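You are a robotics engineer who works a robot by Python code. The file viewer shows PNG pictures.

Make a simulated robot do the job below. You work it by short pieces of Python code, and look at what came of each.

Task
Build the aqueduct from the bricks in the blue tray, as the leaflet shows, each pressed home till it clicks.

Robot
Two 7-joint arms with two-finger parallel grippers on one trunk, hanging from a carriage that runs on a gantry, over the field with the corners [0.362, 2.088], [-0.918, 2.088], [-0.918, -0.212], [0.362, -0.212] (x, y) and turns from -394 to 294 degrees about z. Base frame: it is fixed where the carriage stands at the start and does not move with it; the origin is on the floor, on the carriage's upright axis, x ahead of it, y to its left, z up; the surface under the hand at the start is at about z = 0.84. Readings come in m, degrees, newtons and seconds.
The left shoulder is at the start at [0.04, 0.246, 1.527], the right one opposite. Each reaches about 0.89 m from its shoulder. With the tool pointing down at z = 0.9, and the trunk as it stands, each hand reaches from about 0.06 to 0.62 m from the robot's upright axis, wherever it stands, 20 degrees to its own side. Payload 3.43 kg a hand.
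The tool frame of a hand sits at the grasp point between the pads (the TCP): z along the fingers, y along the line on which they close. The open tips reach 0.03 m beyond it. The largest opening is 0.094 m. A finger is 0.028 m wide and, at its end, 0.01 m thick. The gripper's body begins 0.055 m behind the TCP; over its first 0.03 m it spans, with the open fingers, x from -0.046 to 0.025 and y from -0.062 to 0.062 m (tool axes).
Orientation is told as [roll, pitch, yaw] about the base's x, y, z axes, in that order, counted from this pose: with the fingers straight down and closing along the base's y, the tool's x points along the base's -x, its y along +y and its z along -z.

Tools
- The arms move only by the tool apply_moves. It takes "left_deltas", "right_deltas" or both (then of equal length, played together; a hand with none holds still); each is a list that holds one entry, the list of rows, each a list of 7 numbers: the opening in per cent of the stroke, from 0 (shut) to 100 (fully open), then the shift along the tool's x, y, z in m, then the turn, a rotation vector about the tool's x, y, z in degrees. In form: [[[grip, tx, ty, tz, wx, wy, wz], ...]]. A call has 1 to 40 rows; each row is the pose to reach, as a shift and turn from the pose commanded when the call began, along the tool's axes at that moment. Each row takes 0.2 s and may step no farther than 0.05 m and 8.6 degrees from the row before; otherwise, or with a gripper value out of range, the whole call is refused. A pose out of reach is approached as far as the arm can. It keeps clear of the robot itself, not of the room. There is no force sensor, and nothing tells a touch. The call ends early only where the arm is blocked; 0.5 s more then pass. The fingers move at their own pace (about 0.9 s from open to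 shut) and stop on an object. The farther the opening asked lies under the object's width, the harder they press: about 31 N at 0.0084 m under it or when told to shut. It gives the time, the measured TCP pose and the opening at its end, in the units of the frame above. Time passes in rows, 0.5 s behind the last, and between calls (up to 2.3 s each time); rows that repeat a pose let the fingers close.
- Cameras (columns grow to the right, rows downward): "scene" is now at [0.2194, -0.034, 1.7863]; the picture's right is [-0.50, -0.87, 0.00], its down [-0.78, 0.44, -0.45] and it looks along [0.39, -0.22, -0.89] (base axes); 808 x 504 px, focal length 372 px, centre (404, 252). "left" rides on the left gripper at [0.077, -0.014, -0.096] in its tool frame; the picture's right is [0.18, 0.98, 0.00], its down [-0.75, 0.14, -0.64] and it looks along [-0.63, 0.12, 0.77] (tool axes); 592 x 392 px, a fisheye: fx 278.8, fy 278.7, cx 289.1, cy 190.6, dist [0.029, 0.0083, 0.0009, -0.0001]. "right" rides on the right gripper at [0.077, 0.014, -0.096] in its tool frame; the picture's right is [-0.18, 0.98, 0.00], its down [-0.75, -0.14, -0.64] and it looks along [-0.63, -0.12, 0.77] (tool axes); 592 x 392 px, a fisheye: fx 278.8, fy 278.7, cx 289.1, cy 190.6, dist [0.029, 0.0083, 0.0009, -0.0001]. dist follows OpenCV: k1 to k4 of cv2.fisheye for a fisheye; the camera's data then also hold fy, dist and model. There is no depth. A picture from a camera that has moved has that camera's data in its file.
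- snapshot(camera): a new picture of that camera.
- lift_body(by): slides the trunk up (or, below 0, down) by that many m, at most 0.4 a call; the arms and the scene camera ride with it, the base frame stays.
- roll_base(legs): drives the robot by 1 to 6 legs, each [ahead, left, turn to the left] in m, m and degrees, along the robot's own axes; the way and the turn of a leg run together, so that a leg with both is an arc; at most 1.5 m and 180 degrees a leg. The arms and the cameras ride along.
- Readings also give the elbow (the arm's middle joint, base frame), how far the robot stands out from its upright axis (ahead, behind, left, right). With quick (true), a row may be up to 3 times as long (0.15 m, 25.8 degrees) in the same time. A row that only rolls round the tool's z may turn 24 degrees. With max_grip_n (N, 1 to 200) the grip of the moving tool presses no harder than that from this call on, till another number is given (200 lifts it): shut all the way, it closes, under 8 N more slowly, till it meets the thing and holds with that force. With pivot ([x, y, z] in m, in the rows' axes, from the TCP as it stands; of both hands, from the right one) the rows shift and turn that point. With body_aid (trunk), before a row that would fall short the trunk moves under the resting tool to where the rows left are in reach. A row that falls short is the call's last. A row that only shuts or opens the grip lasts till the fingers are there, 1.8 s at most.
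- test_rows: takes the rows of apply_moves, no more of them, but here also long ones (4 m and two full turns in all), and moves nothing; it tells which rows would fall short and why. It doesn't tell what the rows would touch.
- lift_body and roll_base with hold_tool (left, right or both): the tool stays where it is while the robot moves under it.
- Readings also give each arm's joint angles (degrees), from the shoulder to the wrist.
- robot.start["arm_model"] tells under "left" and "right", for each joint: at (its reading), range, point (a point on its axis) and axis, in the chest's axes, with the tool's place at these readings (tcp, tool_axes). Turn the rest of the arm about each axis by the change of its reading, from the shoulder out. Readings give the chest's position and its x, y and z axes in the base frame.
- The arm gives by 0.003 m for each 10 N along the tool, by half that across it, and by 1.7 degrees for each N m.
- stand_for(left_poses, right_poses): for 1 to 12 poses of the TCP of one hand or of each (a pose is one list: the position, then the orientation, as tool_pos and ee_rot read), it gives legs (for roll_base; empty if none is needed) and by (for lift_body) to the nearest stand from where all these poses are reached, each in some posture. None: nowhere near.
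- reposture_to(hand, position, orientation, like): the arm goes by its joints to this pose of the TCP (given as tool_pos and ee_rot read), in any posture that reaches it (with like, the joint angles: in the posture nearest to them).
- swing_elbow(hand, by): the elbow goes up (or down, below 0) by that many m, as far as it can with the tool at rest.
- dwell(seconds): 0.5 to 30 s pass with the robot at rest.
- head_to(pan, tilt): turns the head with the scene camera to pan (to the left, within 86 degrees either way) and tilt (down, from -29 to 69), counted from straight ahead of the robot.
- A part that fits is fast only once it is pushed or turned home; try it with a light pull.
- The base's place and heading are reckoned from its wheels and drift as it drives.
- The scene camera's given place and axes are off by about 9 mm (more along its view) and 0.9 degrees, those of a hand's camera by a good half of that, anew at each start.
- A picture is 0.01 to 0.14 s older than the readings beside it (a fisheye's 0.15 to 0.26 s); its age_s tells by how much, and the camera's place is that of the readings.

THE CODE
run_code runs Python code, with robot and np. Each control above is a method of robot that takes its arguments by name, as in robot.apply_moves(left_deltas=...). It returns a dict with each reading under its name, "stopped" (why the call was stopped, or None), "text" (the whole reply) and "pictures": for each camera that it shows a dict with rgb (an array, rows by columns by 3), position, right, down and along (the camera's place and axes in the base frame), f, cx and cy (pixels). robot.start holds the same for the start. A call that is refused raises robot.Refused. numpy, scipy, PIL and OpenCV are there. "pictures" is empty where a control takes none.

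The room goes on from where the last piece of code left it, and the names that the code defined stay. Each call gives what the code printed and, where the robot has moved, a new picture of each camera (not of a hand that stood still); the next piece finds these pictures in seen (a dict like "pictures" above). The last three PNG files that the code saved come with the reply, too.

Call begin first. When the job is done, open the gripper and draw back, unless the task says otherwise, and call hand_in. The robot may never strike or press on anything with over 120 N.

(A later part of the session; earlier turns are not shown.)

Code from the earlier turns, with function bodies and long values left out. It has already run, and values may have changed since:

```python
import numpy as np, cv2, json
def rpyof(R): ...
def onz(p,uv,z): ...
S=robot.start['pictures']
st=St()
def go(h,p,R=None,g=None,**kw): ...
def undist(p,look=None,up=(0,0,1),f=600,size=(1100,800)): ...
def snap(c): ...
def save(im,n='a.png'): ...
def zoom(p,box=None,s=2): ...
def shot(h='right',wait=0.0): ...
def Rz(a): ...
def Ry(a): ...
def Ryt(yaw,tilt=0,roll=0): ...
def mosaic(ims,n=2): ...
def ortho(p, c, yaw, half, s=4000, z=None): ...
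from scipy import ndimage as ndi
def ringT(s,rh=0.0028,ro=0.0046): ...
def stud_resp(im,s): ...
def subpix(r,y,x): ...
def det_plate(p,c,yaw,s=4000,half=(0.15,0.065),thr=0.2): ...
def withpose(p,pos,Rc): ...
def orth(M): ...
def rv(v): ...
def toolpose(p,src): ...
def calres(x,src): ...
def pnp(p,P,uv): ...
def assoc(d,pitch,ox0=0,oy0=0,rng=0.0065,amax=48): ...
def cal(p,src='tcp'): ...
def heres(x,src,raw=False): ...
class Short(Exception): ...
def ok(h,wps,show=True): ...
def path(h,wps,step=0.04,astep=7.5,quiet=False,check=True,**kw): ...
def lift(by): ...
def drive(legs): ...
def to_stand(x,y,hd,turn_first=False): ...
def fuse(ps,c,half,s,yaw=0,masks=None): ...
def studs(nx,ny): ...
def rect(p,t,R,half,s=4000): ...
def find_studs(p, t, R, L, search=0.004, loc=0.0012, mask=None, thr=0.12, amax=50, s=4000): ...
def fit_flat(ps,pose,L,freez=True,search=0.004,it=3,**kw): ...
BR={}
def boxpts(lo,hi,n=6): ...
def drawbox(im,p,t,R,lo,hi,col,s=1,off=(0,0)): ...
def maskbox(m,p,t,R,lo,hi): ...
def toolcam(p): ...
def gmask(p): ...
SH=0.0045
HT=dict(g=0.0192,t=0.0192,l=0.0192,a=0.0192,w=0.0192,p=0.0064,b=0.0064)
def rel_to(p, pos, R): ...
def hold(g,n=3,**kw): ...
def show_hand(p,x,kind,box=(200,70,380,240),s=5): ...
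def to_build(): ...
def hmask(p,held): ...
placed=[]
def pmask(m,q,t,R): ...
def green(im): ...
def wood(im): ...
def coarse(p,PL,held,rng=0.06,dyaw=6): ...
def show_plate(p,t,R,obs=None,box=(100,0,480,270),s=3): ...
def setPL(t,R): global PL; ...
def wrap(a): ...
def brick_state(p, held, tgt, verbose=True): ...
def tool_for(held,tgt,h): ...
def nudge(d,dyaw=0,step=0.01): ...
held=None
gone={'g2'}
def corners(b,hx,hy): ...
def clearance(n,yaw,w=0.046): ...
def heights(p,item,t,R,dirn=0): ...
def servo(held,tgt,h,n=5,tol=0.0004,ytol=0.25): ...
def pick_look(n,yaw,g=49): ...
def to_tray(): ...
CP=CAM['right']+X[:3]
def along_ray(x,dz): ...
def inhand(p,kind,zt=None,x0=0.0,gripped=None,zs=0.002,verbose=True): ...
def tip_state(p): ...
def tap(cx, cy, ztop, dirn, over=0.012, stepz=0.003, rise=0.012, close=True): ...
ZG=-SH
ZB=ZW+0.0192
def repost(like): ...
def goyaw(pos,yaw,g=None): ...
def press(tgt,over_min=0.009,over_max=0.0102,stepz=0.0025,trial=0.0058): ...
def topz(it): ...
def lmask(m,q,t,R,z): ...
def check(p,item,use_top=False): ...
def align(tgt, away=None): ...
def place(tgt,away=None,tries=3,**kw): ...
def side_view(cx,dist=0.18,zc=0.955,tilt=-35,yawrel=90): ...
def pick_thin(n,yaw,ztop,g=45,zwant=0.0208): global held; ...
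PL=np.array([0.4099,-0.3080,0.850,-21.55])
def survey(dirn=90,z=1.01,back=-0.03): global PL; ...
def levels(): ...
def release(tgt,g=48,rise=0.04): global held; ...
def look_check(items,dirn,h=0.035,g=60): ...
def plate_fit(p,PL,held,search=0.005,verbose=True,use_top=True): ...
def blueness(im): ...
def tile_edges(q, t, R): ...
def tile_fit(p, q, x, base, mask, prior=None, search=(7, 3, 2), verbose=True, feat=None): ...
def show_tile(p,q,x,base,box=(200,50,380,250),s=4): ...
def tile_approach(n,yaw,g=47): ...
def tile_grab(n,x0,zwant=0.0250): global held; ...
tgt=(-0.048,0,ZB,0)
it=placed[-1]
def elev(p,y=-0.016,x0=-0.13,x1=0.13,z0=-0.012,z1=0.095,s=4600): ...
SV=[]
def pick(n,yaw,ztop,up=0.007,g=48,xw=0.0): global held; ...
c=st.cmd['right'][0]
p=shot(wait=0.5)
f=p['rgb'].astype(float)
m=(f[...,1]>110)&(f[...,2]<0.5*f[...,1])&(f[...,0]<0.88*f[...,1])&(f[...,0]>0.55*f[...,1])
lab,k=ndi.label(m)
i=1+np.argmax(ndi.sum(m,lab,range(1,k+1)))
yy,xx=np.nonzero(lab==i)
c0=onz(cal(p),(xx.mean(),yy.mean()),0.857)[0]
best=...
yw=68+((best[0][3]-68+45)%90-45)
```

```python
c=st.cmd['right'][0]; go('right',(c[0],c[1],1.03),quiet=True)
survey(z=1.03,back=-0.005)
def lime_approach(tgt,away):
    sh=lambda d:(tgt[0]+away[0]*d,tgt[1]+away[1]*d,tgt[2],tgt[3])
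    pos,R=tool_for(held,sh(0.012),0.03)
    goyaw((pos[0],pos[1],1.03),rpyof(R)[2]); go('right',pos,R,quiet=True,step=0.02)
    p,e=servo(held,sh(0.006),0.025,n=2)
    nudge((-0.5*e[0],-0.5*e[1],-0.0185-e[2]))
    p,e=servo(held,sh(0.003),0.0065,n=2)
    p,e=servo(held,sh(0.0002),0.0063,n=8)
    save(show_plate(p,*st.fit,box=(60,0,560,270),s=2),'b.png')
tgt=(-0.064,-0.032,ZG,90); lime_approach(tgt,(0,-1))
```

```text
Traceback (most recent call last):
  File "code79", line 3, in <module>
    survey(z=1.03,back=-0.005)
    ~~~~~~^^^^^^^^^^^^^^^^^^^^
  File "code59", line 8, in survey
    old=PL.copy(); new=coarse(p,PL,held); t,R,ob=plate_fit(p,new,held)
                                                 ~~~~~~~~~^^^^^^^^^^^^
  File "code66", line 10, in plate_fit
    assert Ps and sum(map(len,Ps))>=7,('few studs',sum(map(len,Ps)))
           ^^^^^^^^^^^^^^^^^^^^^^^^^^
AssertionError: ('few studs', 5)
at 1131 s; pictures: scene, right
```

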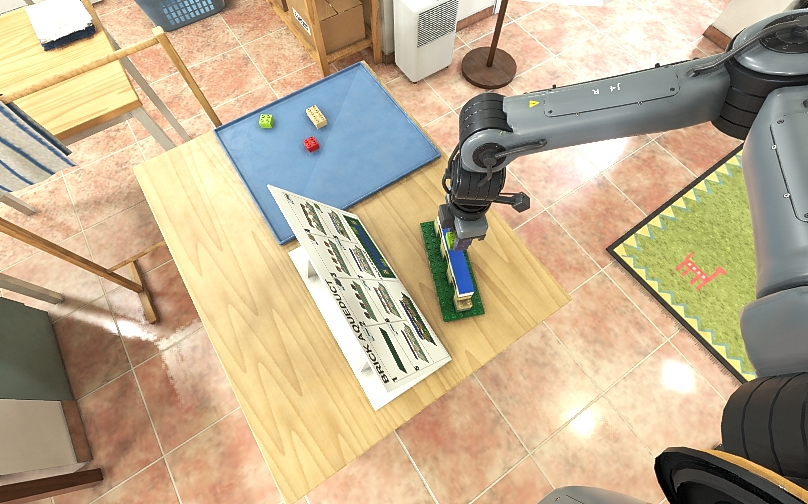

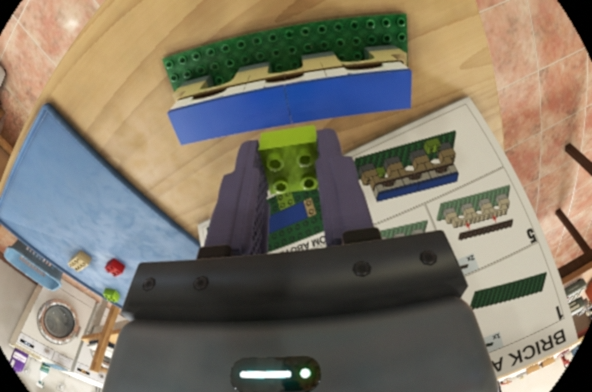

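```python
def survey(dirn=90,z=1.03,back=-0.005):
    c=PL[:3]+Rz(PL[3]+dirn)@np.array([-back,0,0]); c[2]=z
    cur=st.cmd['right'][0]; R=Ryt(PL[3]+dirn)
    goyaw((c[0],c[1],max(cur[2],z)),PL[3]+dirn); go('right',c,R,quiet=True); p=shot(wait=0.5)
    old=PL.copy(); t,R,ob=plate_fit(p,PL,held)
    print('plate shift mm',((t-old[:3])*1000).round(1)); im=show_plate(p,t,R,ob,s=2)
    drawbox(im,cal(p),t,R,(-0.096,-0.016,ZB),(0.096,0.016,ZB+0.0064),(255,0,255),2,(100,0)); save(im,'plate.png')
    assert np.hypot(*(t-old[:3])[:2])<0.005 and len(ob[0])>=24, 'plate moved'
    setPL(t,R); return p
def lime_approach(tgt,away):
    sh=lambda d:(tgt[0]+away[0]*d,tgt[1]+away[1]*d,tgt[2],tgt[3])
    pos,R=tool_for(held,sh(0.012),0.03)
    goyaw((pos[0],pos[1],1.03),rpyof(R)[2]); go('right',pos,R,quiet=True,step=0.02)
    p,e=servo(held,sh(0.006),0.025,n=2)
    nudge((-0.5*e[0],-0.5*e[1],-0.0185-e[2]))
    p,e=servo(held,sh(0.003),0.0065,n=2)
    p,e=servo(held,sh(0.0002),0.0063,n=8)
    save(show_plate(p,*st.fit,box=(60,0,560,270),s=2),'b.png')
survey()
tgt=(-0.064,-0.032,ZG,90); lime_approach(tgt,(0,-1))
```

```text
plate [ 0.4149 -0.3123  0.8489] rpy [ -0.02  -0.05 -22.22] n 32 top 0 rms 0.14
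plate shift mm [ 0.7 -1.4  0.1]
err mm [ 0.71 -7.34 29.12] yaw 0.11 tilt [-0.1  -0.06] n 14 cmd-tcp [-0.6  0.5 -0.1] plate [  0.4152  -0.3113   0.8497 -22.223 ]
err mm [ 0.15 -0.62 26.27] yaw 0.05 tilt [-0.21 -0.07] n 15 cmd-tcp [-0.3 -0.8 -1.1] plate [  0.4151  -0.3105   0.8501 -22.1586]
err mm [ 0.36 -3.54  6.53] yaw 0.11 tilt [-0.14 -0.06] n 12 cmd-tcp [-0.1  0.5 -1.1] plate [  0.4146  -0.3114   0.85   -22.2171]
err mm [-0.07 -0.31  6.48] yaw 0.07 tilt [-0.19  0.07] n 15 cmd-tcp [ 0.8 -0.4 -1.2] plate [  0.414   -0.3109   0.8503 -22.1852]
err mm [-0.07 -3.12  6.49] yaw 0.07 tilt [-0.2   0.09] n 15 cmd-tcp [ 0.8 -0.4 -1.2] plate [  0.414   -0.3108   0.8503 -22.1767]
err mm [ 0.36 -1.09  6.39] yaw 0.08 tilt [-0.2   0.01] n 12 cmd-tcp [-0.4  0.9 -0.6] plate [  0.4149  -0.3113   0.8495 -22.1885]
err mm [-0.03 -0.52  6.26] yaw 0.05 tilt [-0.23 -0.09] n 13 cmd-tcp [-0.3  0.8 -0.6] plate [  0.4151  -0.3114   0.8496 -22.1662]
err mm [ 0.01 -0.62  6.35] yaw 0.06 tilt [-0.22 -0.12] n 13 cmd-tcp [-0.1  1.  -0.6] plate [  0.4151  -0.3112   0.8495 -22.1752]
err mm [-0.03 -0.64  6.37] yaw 0.06 tilt [-0.21 -0.12] n 14 cmd-tcp [-0.   1.3 -0.6] plate [  0.4151  -0.3112   0.8495 -22.1745]
err mm [-0.75  0.4   6.31] yaw 0.09 tilt [-0.2  -0.19] n 14 cmd-tcp [ 0.6  0.7 -1.6] plate [  0.4149  -0.3117   0.8505 -22.2005]
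err mm [0.19 0.26 6.29] yaw 0.07 tilt [-0.25 -0.12] n 13 cmd-tcp [-0.3  0.9 -0.8] plate [  0.4153  -0.3117   0.8497 -22.1863]
at 1145 s; pictures: scene, right, plate.png, b.png
```

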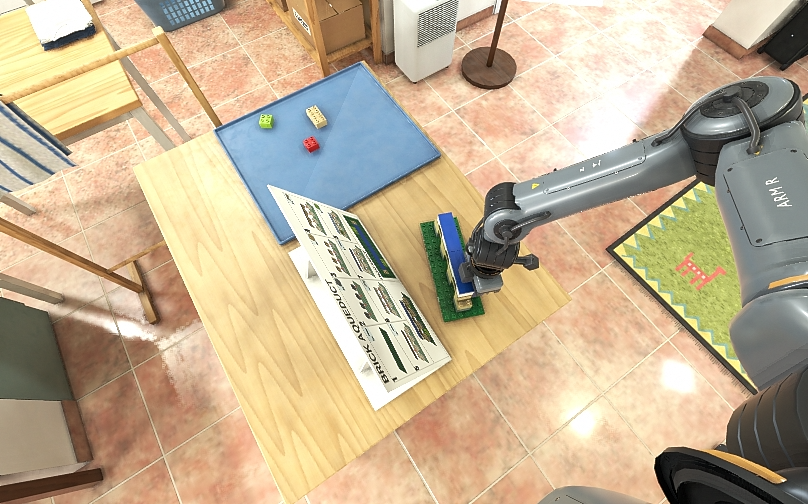

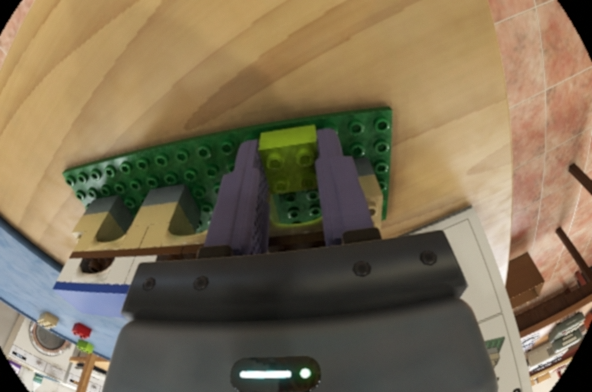

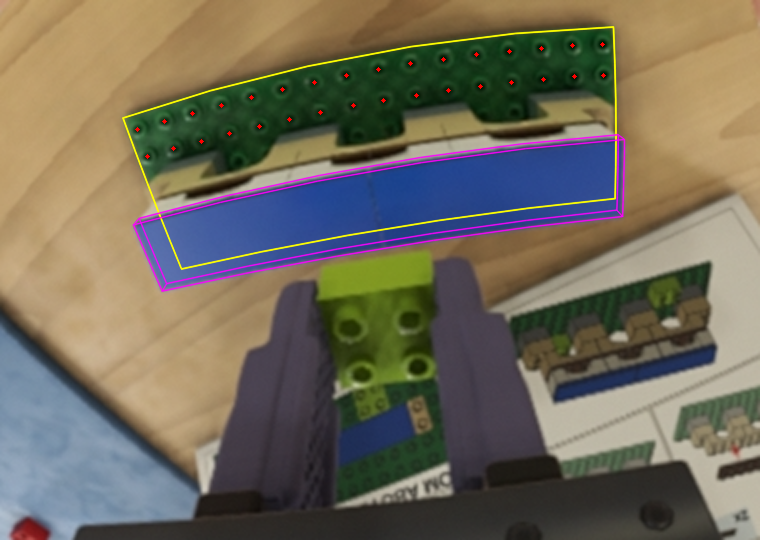

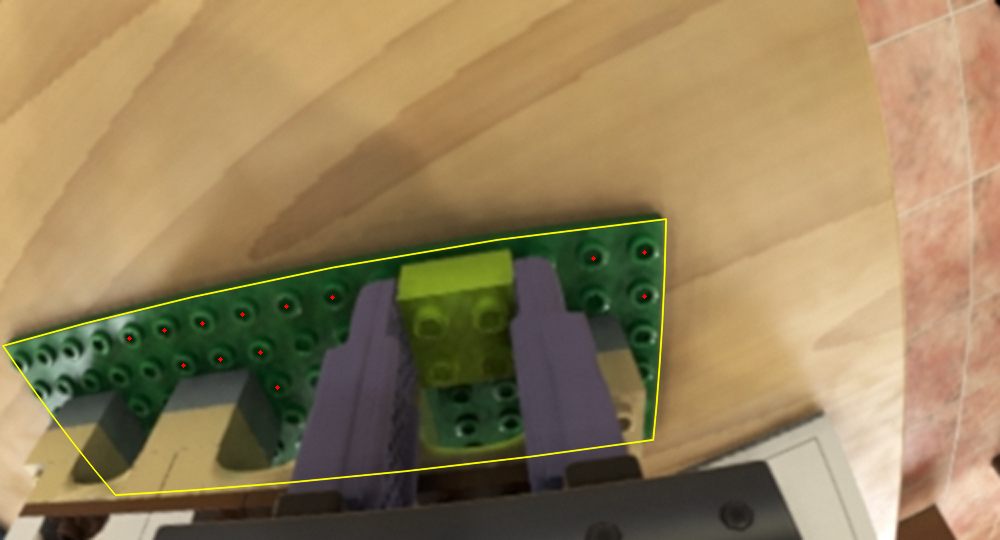

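```python
if press(tgt):
    release(tgt)
    nudge((0,-0.01,0.02)); c=st.cmd['right'][0]; go('right',(c[0],c[1],1.03),quiet=True)
    p=shot(wait=0.5); check(p,placed[-1])
```

```text
over 0.3 err [-0.03 -0.26  3.71] yaw 0.13 dz [2.5 3.1 2.6 2.9]
  over 2.4 err [ 0.   -0.18  3.29] yaw 0.13 dz [2.2 2.9 2.2 2.5]
  over 3.5 err [ 0.05 -0.17  1.87] yaw 0.15 dz [0.8 1.5 0.8 1.2]
  over 4.4 err [ 0.08 -0.19  0.28] yaw 0.16 dz [-0.7 -0.2 -0.7 -0.4]
  over 6.9 err [ 0.06 -0.19  0.28] yaw 0.15 dz [-0.8 -0.3 -0.7 -0.4]
  over 9.3 err [ 0.07 -0.2   0.23] yaw 0.18 dz [-0.8 -0.4 -0.7 -0.5]
check ('l', -0.064, -0.032) dz mm [-0.2 -0.4 -0.2 -0.5] mean -0.32
check ('l', -0.064, -0.032) dz mm [-0.4  0.3 -0.4 -0.3] mean -0.19
at 1157 s; pictures: scene, right
```

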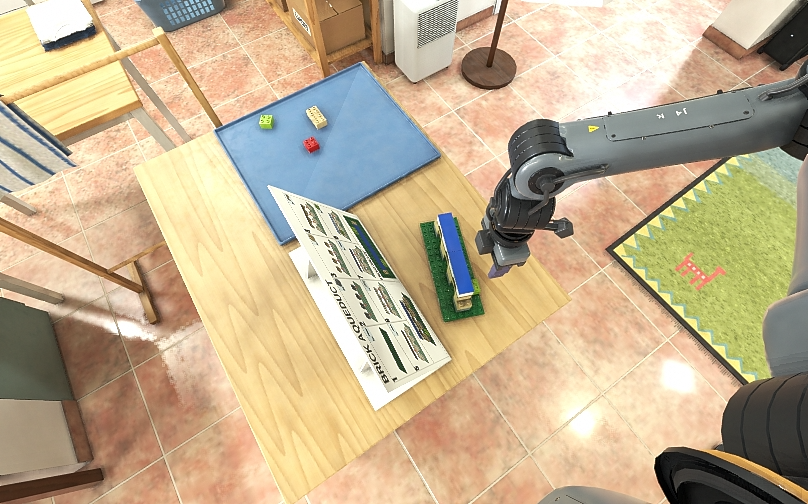

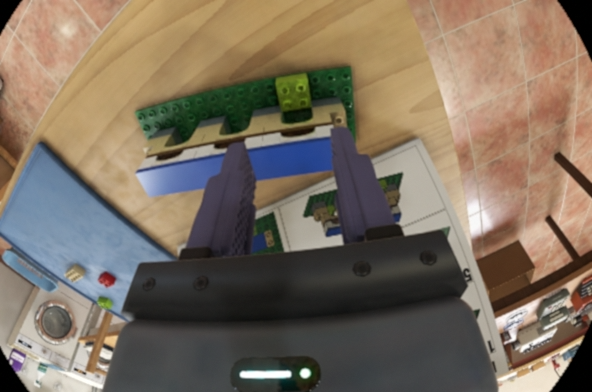

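```python
to_tray(); pick('l2',144.2,0.8668,up=0.010,xw=-0.0045)
to_build(); survey()
survey(270)
```

```text
base [0.3482, -0.175, 52.4] tcp [0.9449, -0.1011, 1.0516] [0.0, -0.2, 111.4] None
look l2 [ 1.0584 -0.1353  0.8675 54.1593] 4 0.03 shift [0.6 0.5 0.6]
inhand mm [-6.64 -0.54 16.75] yaw 0.11 n 4 rms 0.04
inhand mm [-4.66 -0.05 16.48] yaw 0.11 n 4 rms 0.07
inhand mm [-4.68 -0.48 16.47] yaw 0.15 n 3 rms 0.17
width 0.0302 0.0302
base [0.0026, -0.0001, -0.1] tcp [0.4683, -0.5431, 1.0305] [-0.2, -0.1, 91.7] None
plate [ 0.4136 -0.3111  0.8499] rpy [ -0.03  -0.01 -22.26] n 30 top 4 rms 0.14
plate shift mm [-1.4  1.8 -1. ]
plate [ 0.4147 -0.3113  0.8502] rpy [  0.03  -0.05 -22.24] n 32 top 0 rms 0.13
plate shift mm [ 1.1 -0.2  0.3]
at 1187 s; pictures: scene, right, left, hand.png, plate.png
```

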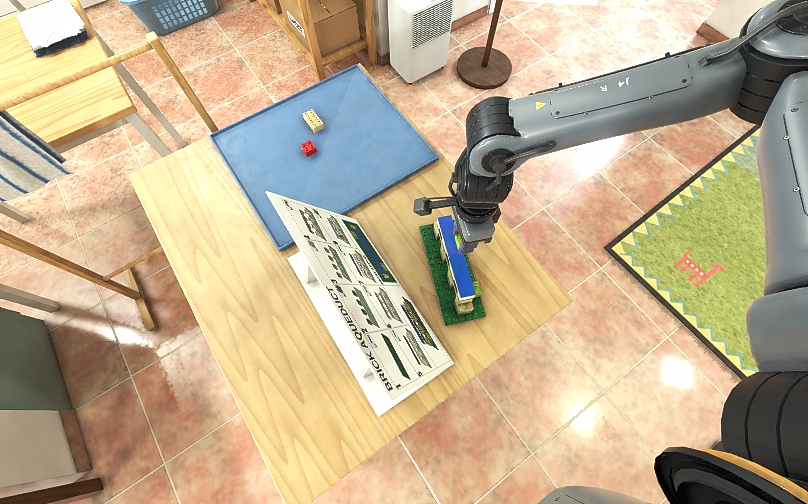

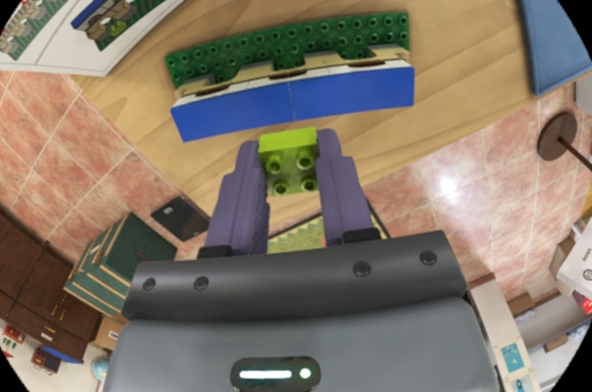

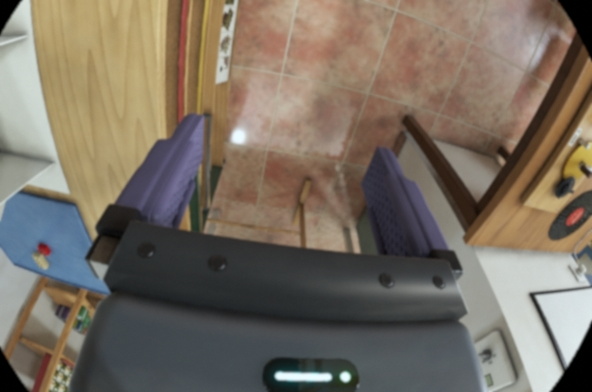

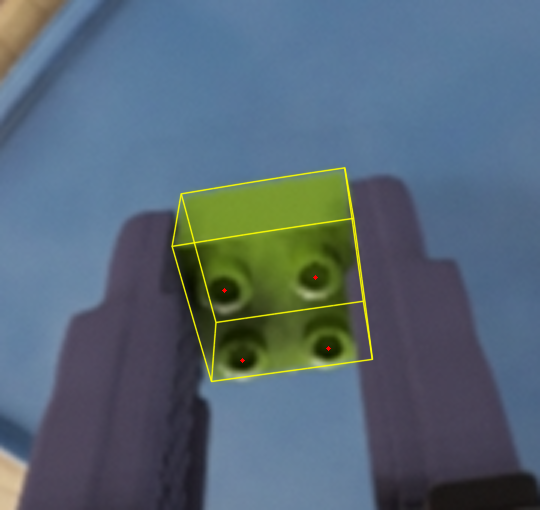

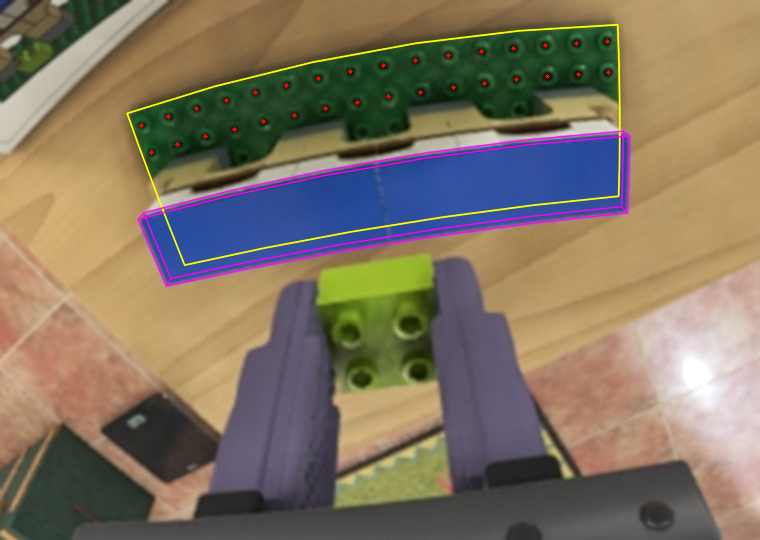

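```python
tgt=(0.064,0.032,ZG,270); lime_approach(tgt,(0,1))
```

```text
err mm [-0.78  4.4  28.48] yaw -0.17 tilt [-0.11 -0.11] n 15 cmd-tcp [ 1.3 -0.   2.4] plate [  0.4148  -0.31     0.849  -22.2722]
err mm [-0.29  1.2  25.73] yaw -0.22 tilt [-0.1  -0.01] n 14 cmd-tcp [1.2 1.1 2.4] plate [  0.4146  -0.3117   0.849  -22.2278]
err mm [-1.2   4.16  6.74] yaw -0.19 tilt [-0.07 -0.04] n 12 cmd-tcp [1.6 0.2 0.9] plate [  0.4149  -0.3116   0.8502 -22.2576]
err mm [0.35 0.61 6.78] yaw 0.25 tilt [-0.17  0.02] n 12 cmd-tcp [2.  0.3 1.1] plate [  0.4141  -0.3117   0.8498 -22.1942]
err mm [0.24 3.55 6.78] yaw 0.26 tilt [-0.16  0.03] n 12 cmd-tcp [2.1 0.2 1.1] plate [  0.414   -0.3117   0.8498 -22.2067]
err mm [0.46 0.41 6.78] yaw -0.23 tilt [-0.1  -0.13] n 14 cmd-tcp [ 1.7 -0.1  1.5] plate [  0.414   -0.3111   0.8493 -22.2111]
err mm [0.45 0.45 6.73] yaw 0.30 tilt [-0.11 -0.11] n 13 cmd-tcp [ 1.5 -0.2  1.2] plate [  0.414   -0.311    0.8494 -22.3418]
err mm [1.37 0.37 6.74] yaw -0.14 tilt [-0.08 -0.06] n 13 cmd-tcp [ 0.2 -0.8  1.1] plate [  0.4142  -0.3102   0.8492 -22.302 ]
err mm [ 0.17 -0.38  6.61] yaw -0.16 tilt [-0.08 -0.05] n 13 cmd-tcp [-0.2  0.6 -0.3] plate [  0.4148  -0.3111   0.8505 -22.2849]
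err mm [-0.35 -0.29  6.59] yaw 0.30 tilt [-0.13 -0.02] n 13 cmd-tcp [ 0.3  0.4 -0.4] plate [  0.4148  -0.311    0.8505 -22.2496]
err mm [-0.22  0.66  6.54] yaw -0.19 tilt [-0.1  -0.08] n 13 cmd-tcp [ 0.5 -0.1  0.6] plate [  0.4143  -0.3112   0.8494 -22.3539]
err mm [ 0.41 -0.39  6.46] yaw -0.13 tilt [-0.02 -0.13] n 13 cmd-tcp [0.4 0.8 0.2] plate [  0.4142  -0.3112   0.8498 -22.4177]
at 1201 s; pictures: scene, right, b.png
```

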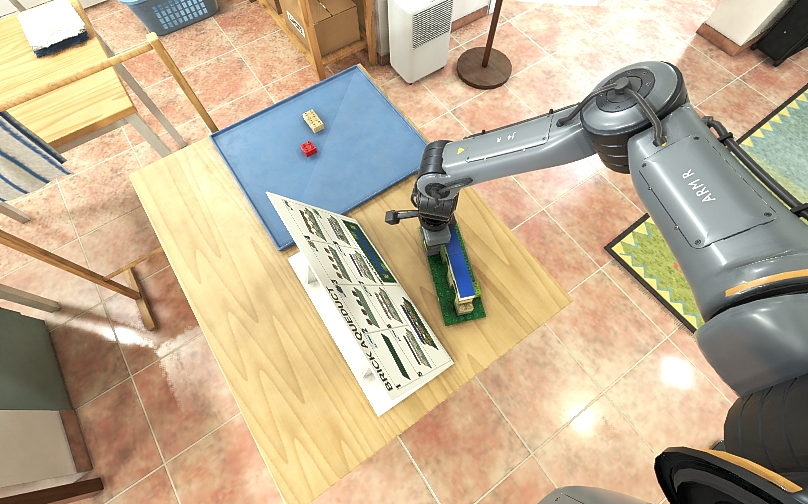

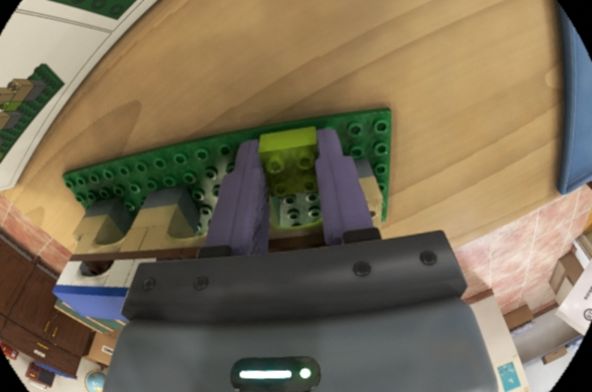

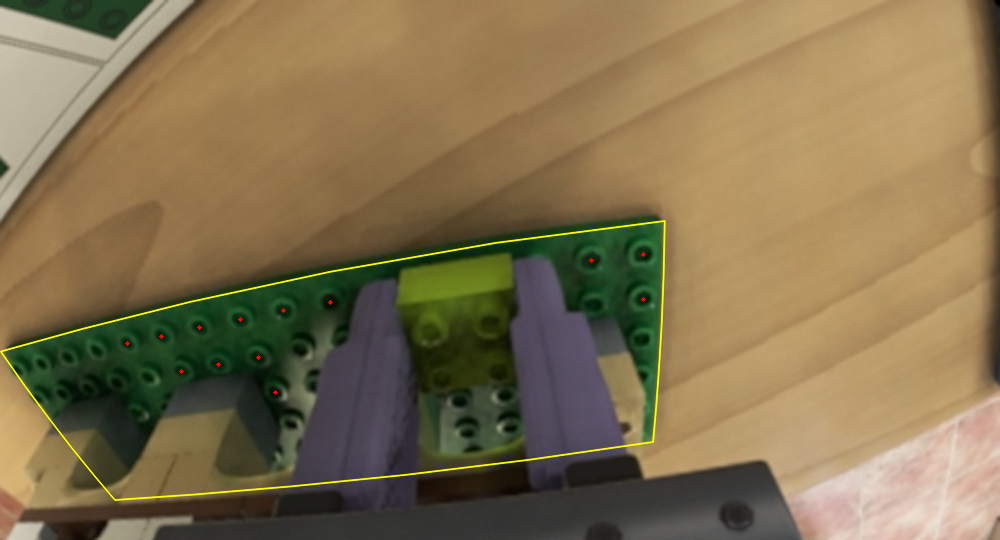

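```python
if press(tgt):
    release(tgt)
    nudge((0,0.008,0.02)); c=st.cmd['right'][0]; go('right',(c[0],c[1],1.0),quiet=True)
    p=shot(wait=0.5); check(p,placed[-1]); save(zoom(p,(100,0,480,230),3))
```

```text
over -0.4 err [-0.16 -0.41  2.99] yaw -0.14 dz [3.5 2.7 3.6 3.1]
  over 1.8 err [-0.19 -0.3   2.66] yaw -0.08 dz [3.1 2.2 3.1 2.7]
  over 3.6 err [-0.16 -0.41  2.04] yaw -0.18 dz [2.6 1.7 2.6 2.1]
  over 3.7 err [-0.18 -0.37 -0.42] yaw -0.12 dz [ 0.2 -0.8  0.2 -0.5]
  over 6.2 err [-0.2  -0.38 -0.44] yaw -0.12 dz [ 0.1 -0.8  0.3 -0.5]
  over 8.6 err [-0.18 -0.4  -0.46] yaw -0.11 dz [ 0.1 -0.8  0.3 -0.4]
  over 10.3 err [-0.19 -0.42 -0.52] yaw -0.16 dz [ 0.1 -0.8  0.3 -0.3]
check ('l', 0.064, 0.032) dz mm [-0.1 -0.2 -0.4 -0.2] mean -0.24
check ('l', 0.064, 0.032) dz mm [ 0.6 -0.5 -0.3 -0.6] mean -0.19
at 1214 s; pictures: scene, right, a.png
```

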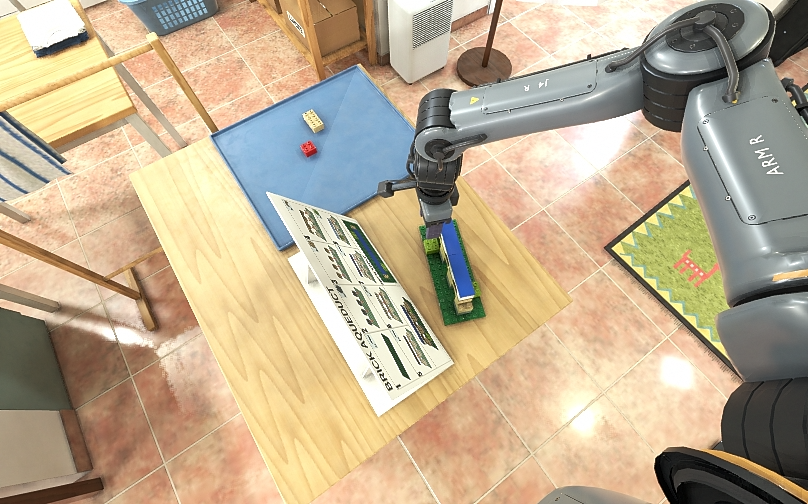

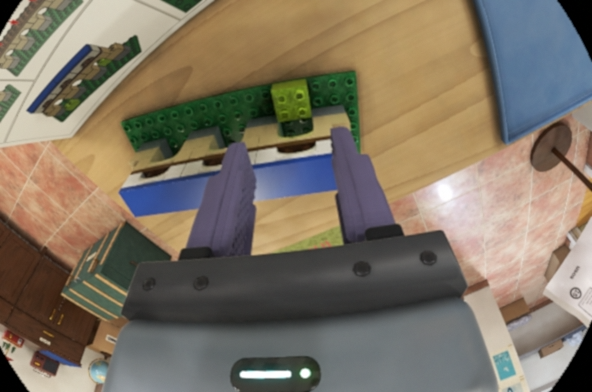

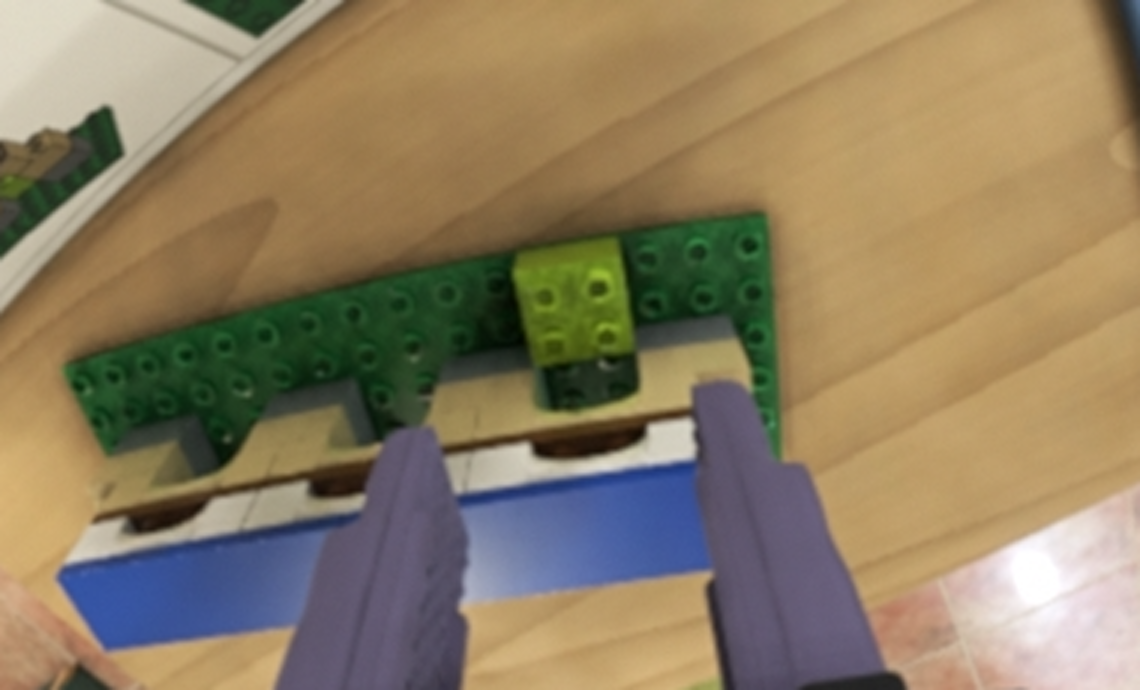

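```python
c=st.cmd['right'][0]; go('right',(c[0],c[1],1.04),g=100,quiet=True)
goyaw((0.42,-0.33,1.05),PL[3]+90)
R=Ryt(PL[3]+90,15); cam=PL[:3]+[0,0,0.30]-Rz(PL[3]+90)@np.array([0.0,0,0]); go('right',cam-R@CP,R,quiet=True); p=shot(wait=0.5)
t,Rp,ob=plate_fit(p,PL,None); top,_=rect(cal(p),t+[0,0,0.02],Rp,(0.14,0.06),4000)
for it in placed[-2:]: check(p,it)
pos,R=side_view(0.0,dist=0.23,zc=1.01,tilt=-38); go('right',(pos[0],pos[1],1.04),R,quiet=True); go('right',pos,R,quiet=True); ps=shot(wait=0.5)
save(np.vstack([top,undist(ps,PL[:3]+[0,0,0.035],f=850,size=(top.shape[1],560))]))
go('right',(pos[0],pos[1]-0.03,1.08),quiet=True); go('right',(0.40,-0.46,1.12),Ryt(40),g=100); hold(100,2)
st.last=robot.head_to(pan=-29.7,tilt=63.4); lift(0.105); sc=snap('scene')
save(np.hstack([zoom(S['scene'],(230,90,590,450),1.6),zoom(sc,(230,90,590,450),1.6)]),'b.png'); print(st.last['text']); print(PL)
```

```text
plate [ 0.4161 -0.3115  0.8479] rpy [ -0.04   0.04 -22.19] n 30 top 4 rms 0.14
check ('l', -0.064, -0.032) dz mm [ 0.5  0.1 -0.4 -0. ] mean 0.03
check ('l', 0.064, 0.032) dz mm [-1.3 -0.6  0.1  0.3] mean -0.37
t 1229.0 right [0.4011, -0.4593, 1.1192] [-0.1, 0.0, 40.1] w 0.0937 stopped None
time: 1232.4
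left_tool_pos: [0.3341, 0.4169, 1.2152]
left_ee_rot: [0.1, -0.1, 0.1]
left_width: 0.0942
left_joint angles: [91.4, 84.6, -103.5, 123.8, -79.7, -6.7, 128.7]
left_elbow: [0.1035, 0.5799, 1.5392]
right_tool_pos: [0.4002, -0.4599, 1.2238]
right_ee_rot: [-0.1, 0.0, 40.2]
right_width: 0.0937
right_joint angles: [93.7, 77.8, -103.6, 107.5, -80.3, -2.3, 79.1]
right_elbow: [0.1441, -0.5754, 1.5397]
trunk travel left (down, up): [-0.695, 0.086]
robot x, y, heading: [0.0022, 0.0001, -0.1]
stands out: [0.453, 0.094, 0.652, 0.641]
chest position: [0.004, -0.001, 1.5416]
chest axes: [[1.0, -0.0018, 0.0], [0.0018, 1.0, 0.0], [0.0, 0.0, 1.0]]
head pan, tilt: [-29.8, 63.4]
[  0.4161  -0.3115   0.8479 -22.2004]
at 1232 s; pictures: scene, right, left, a.png, b.png
```

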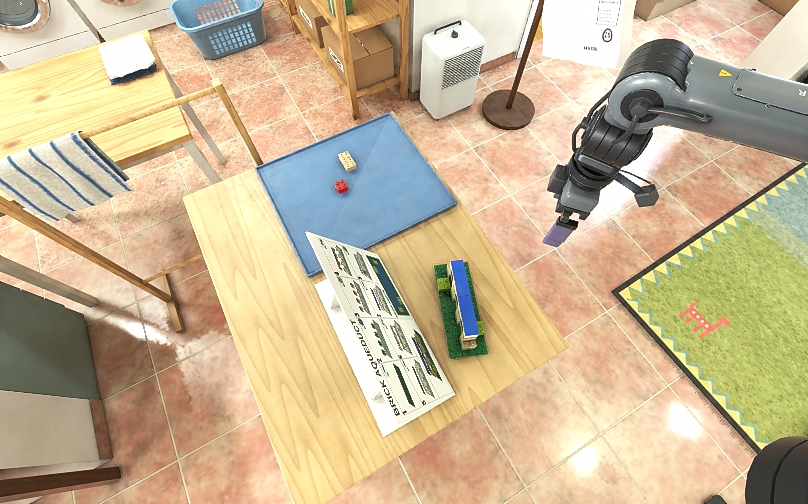

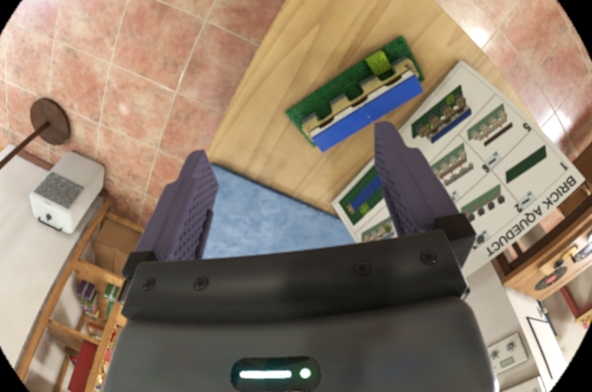

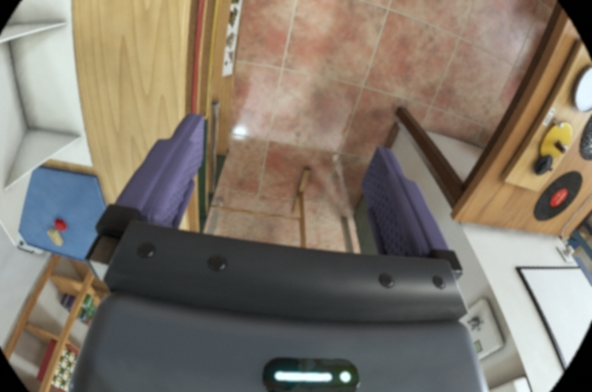

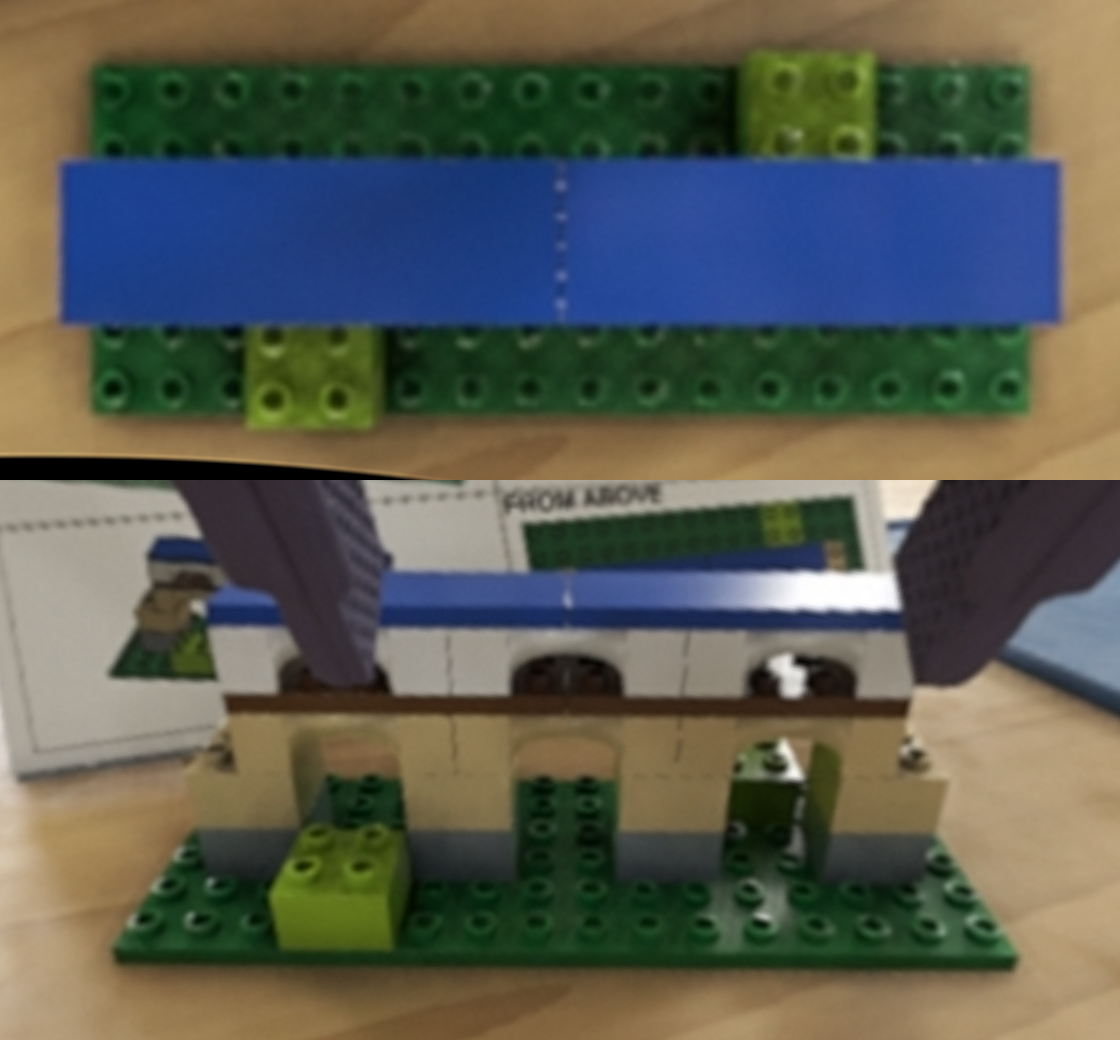

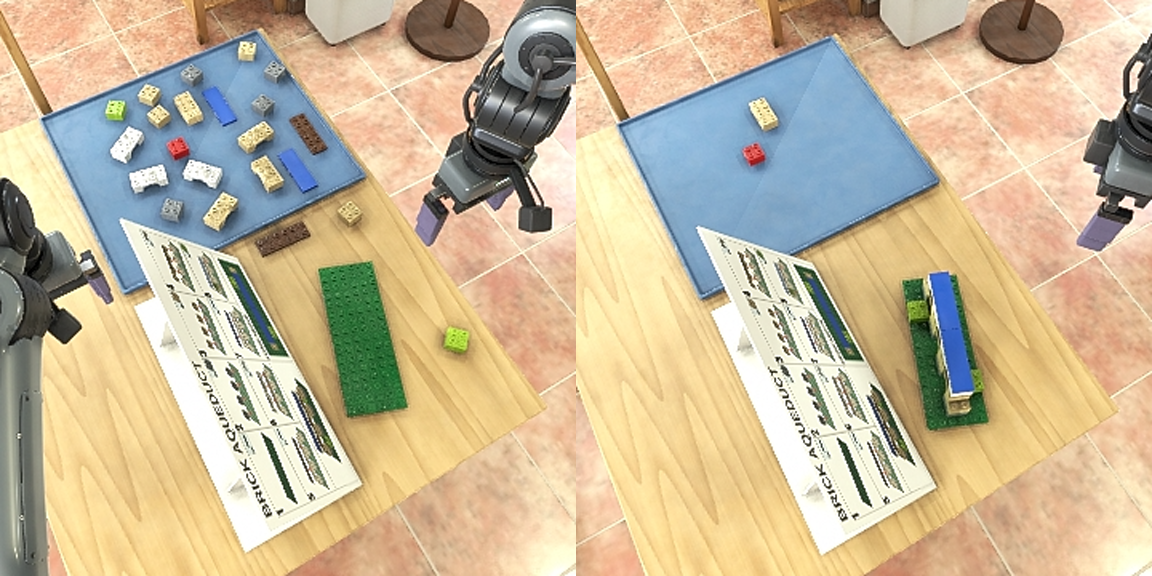

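Request:
hand_in()

```text
Handed in.
```

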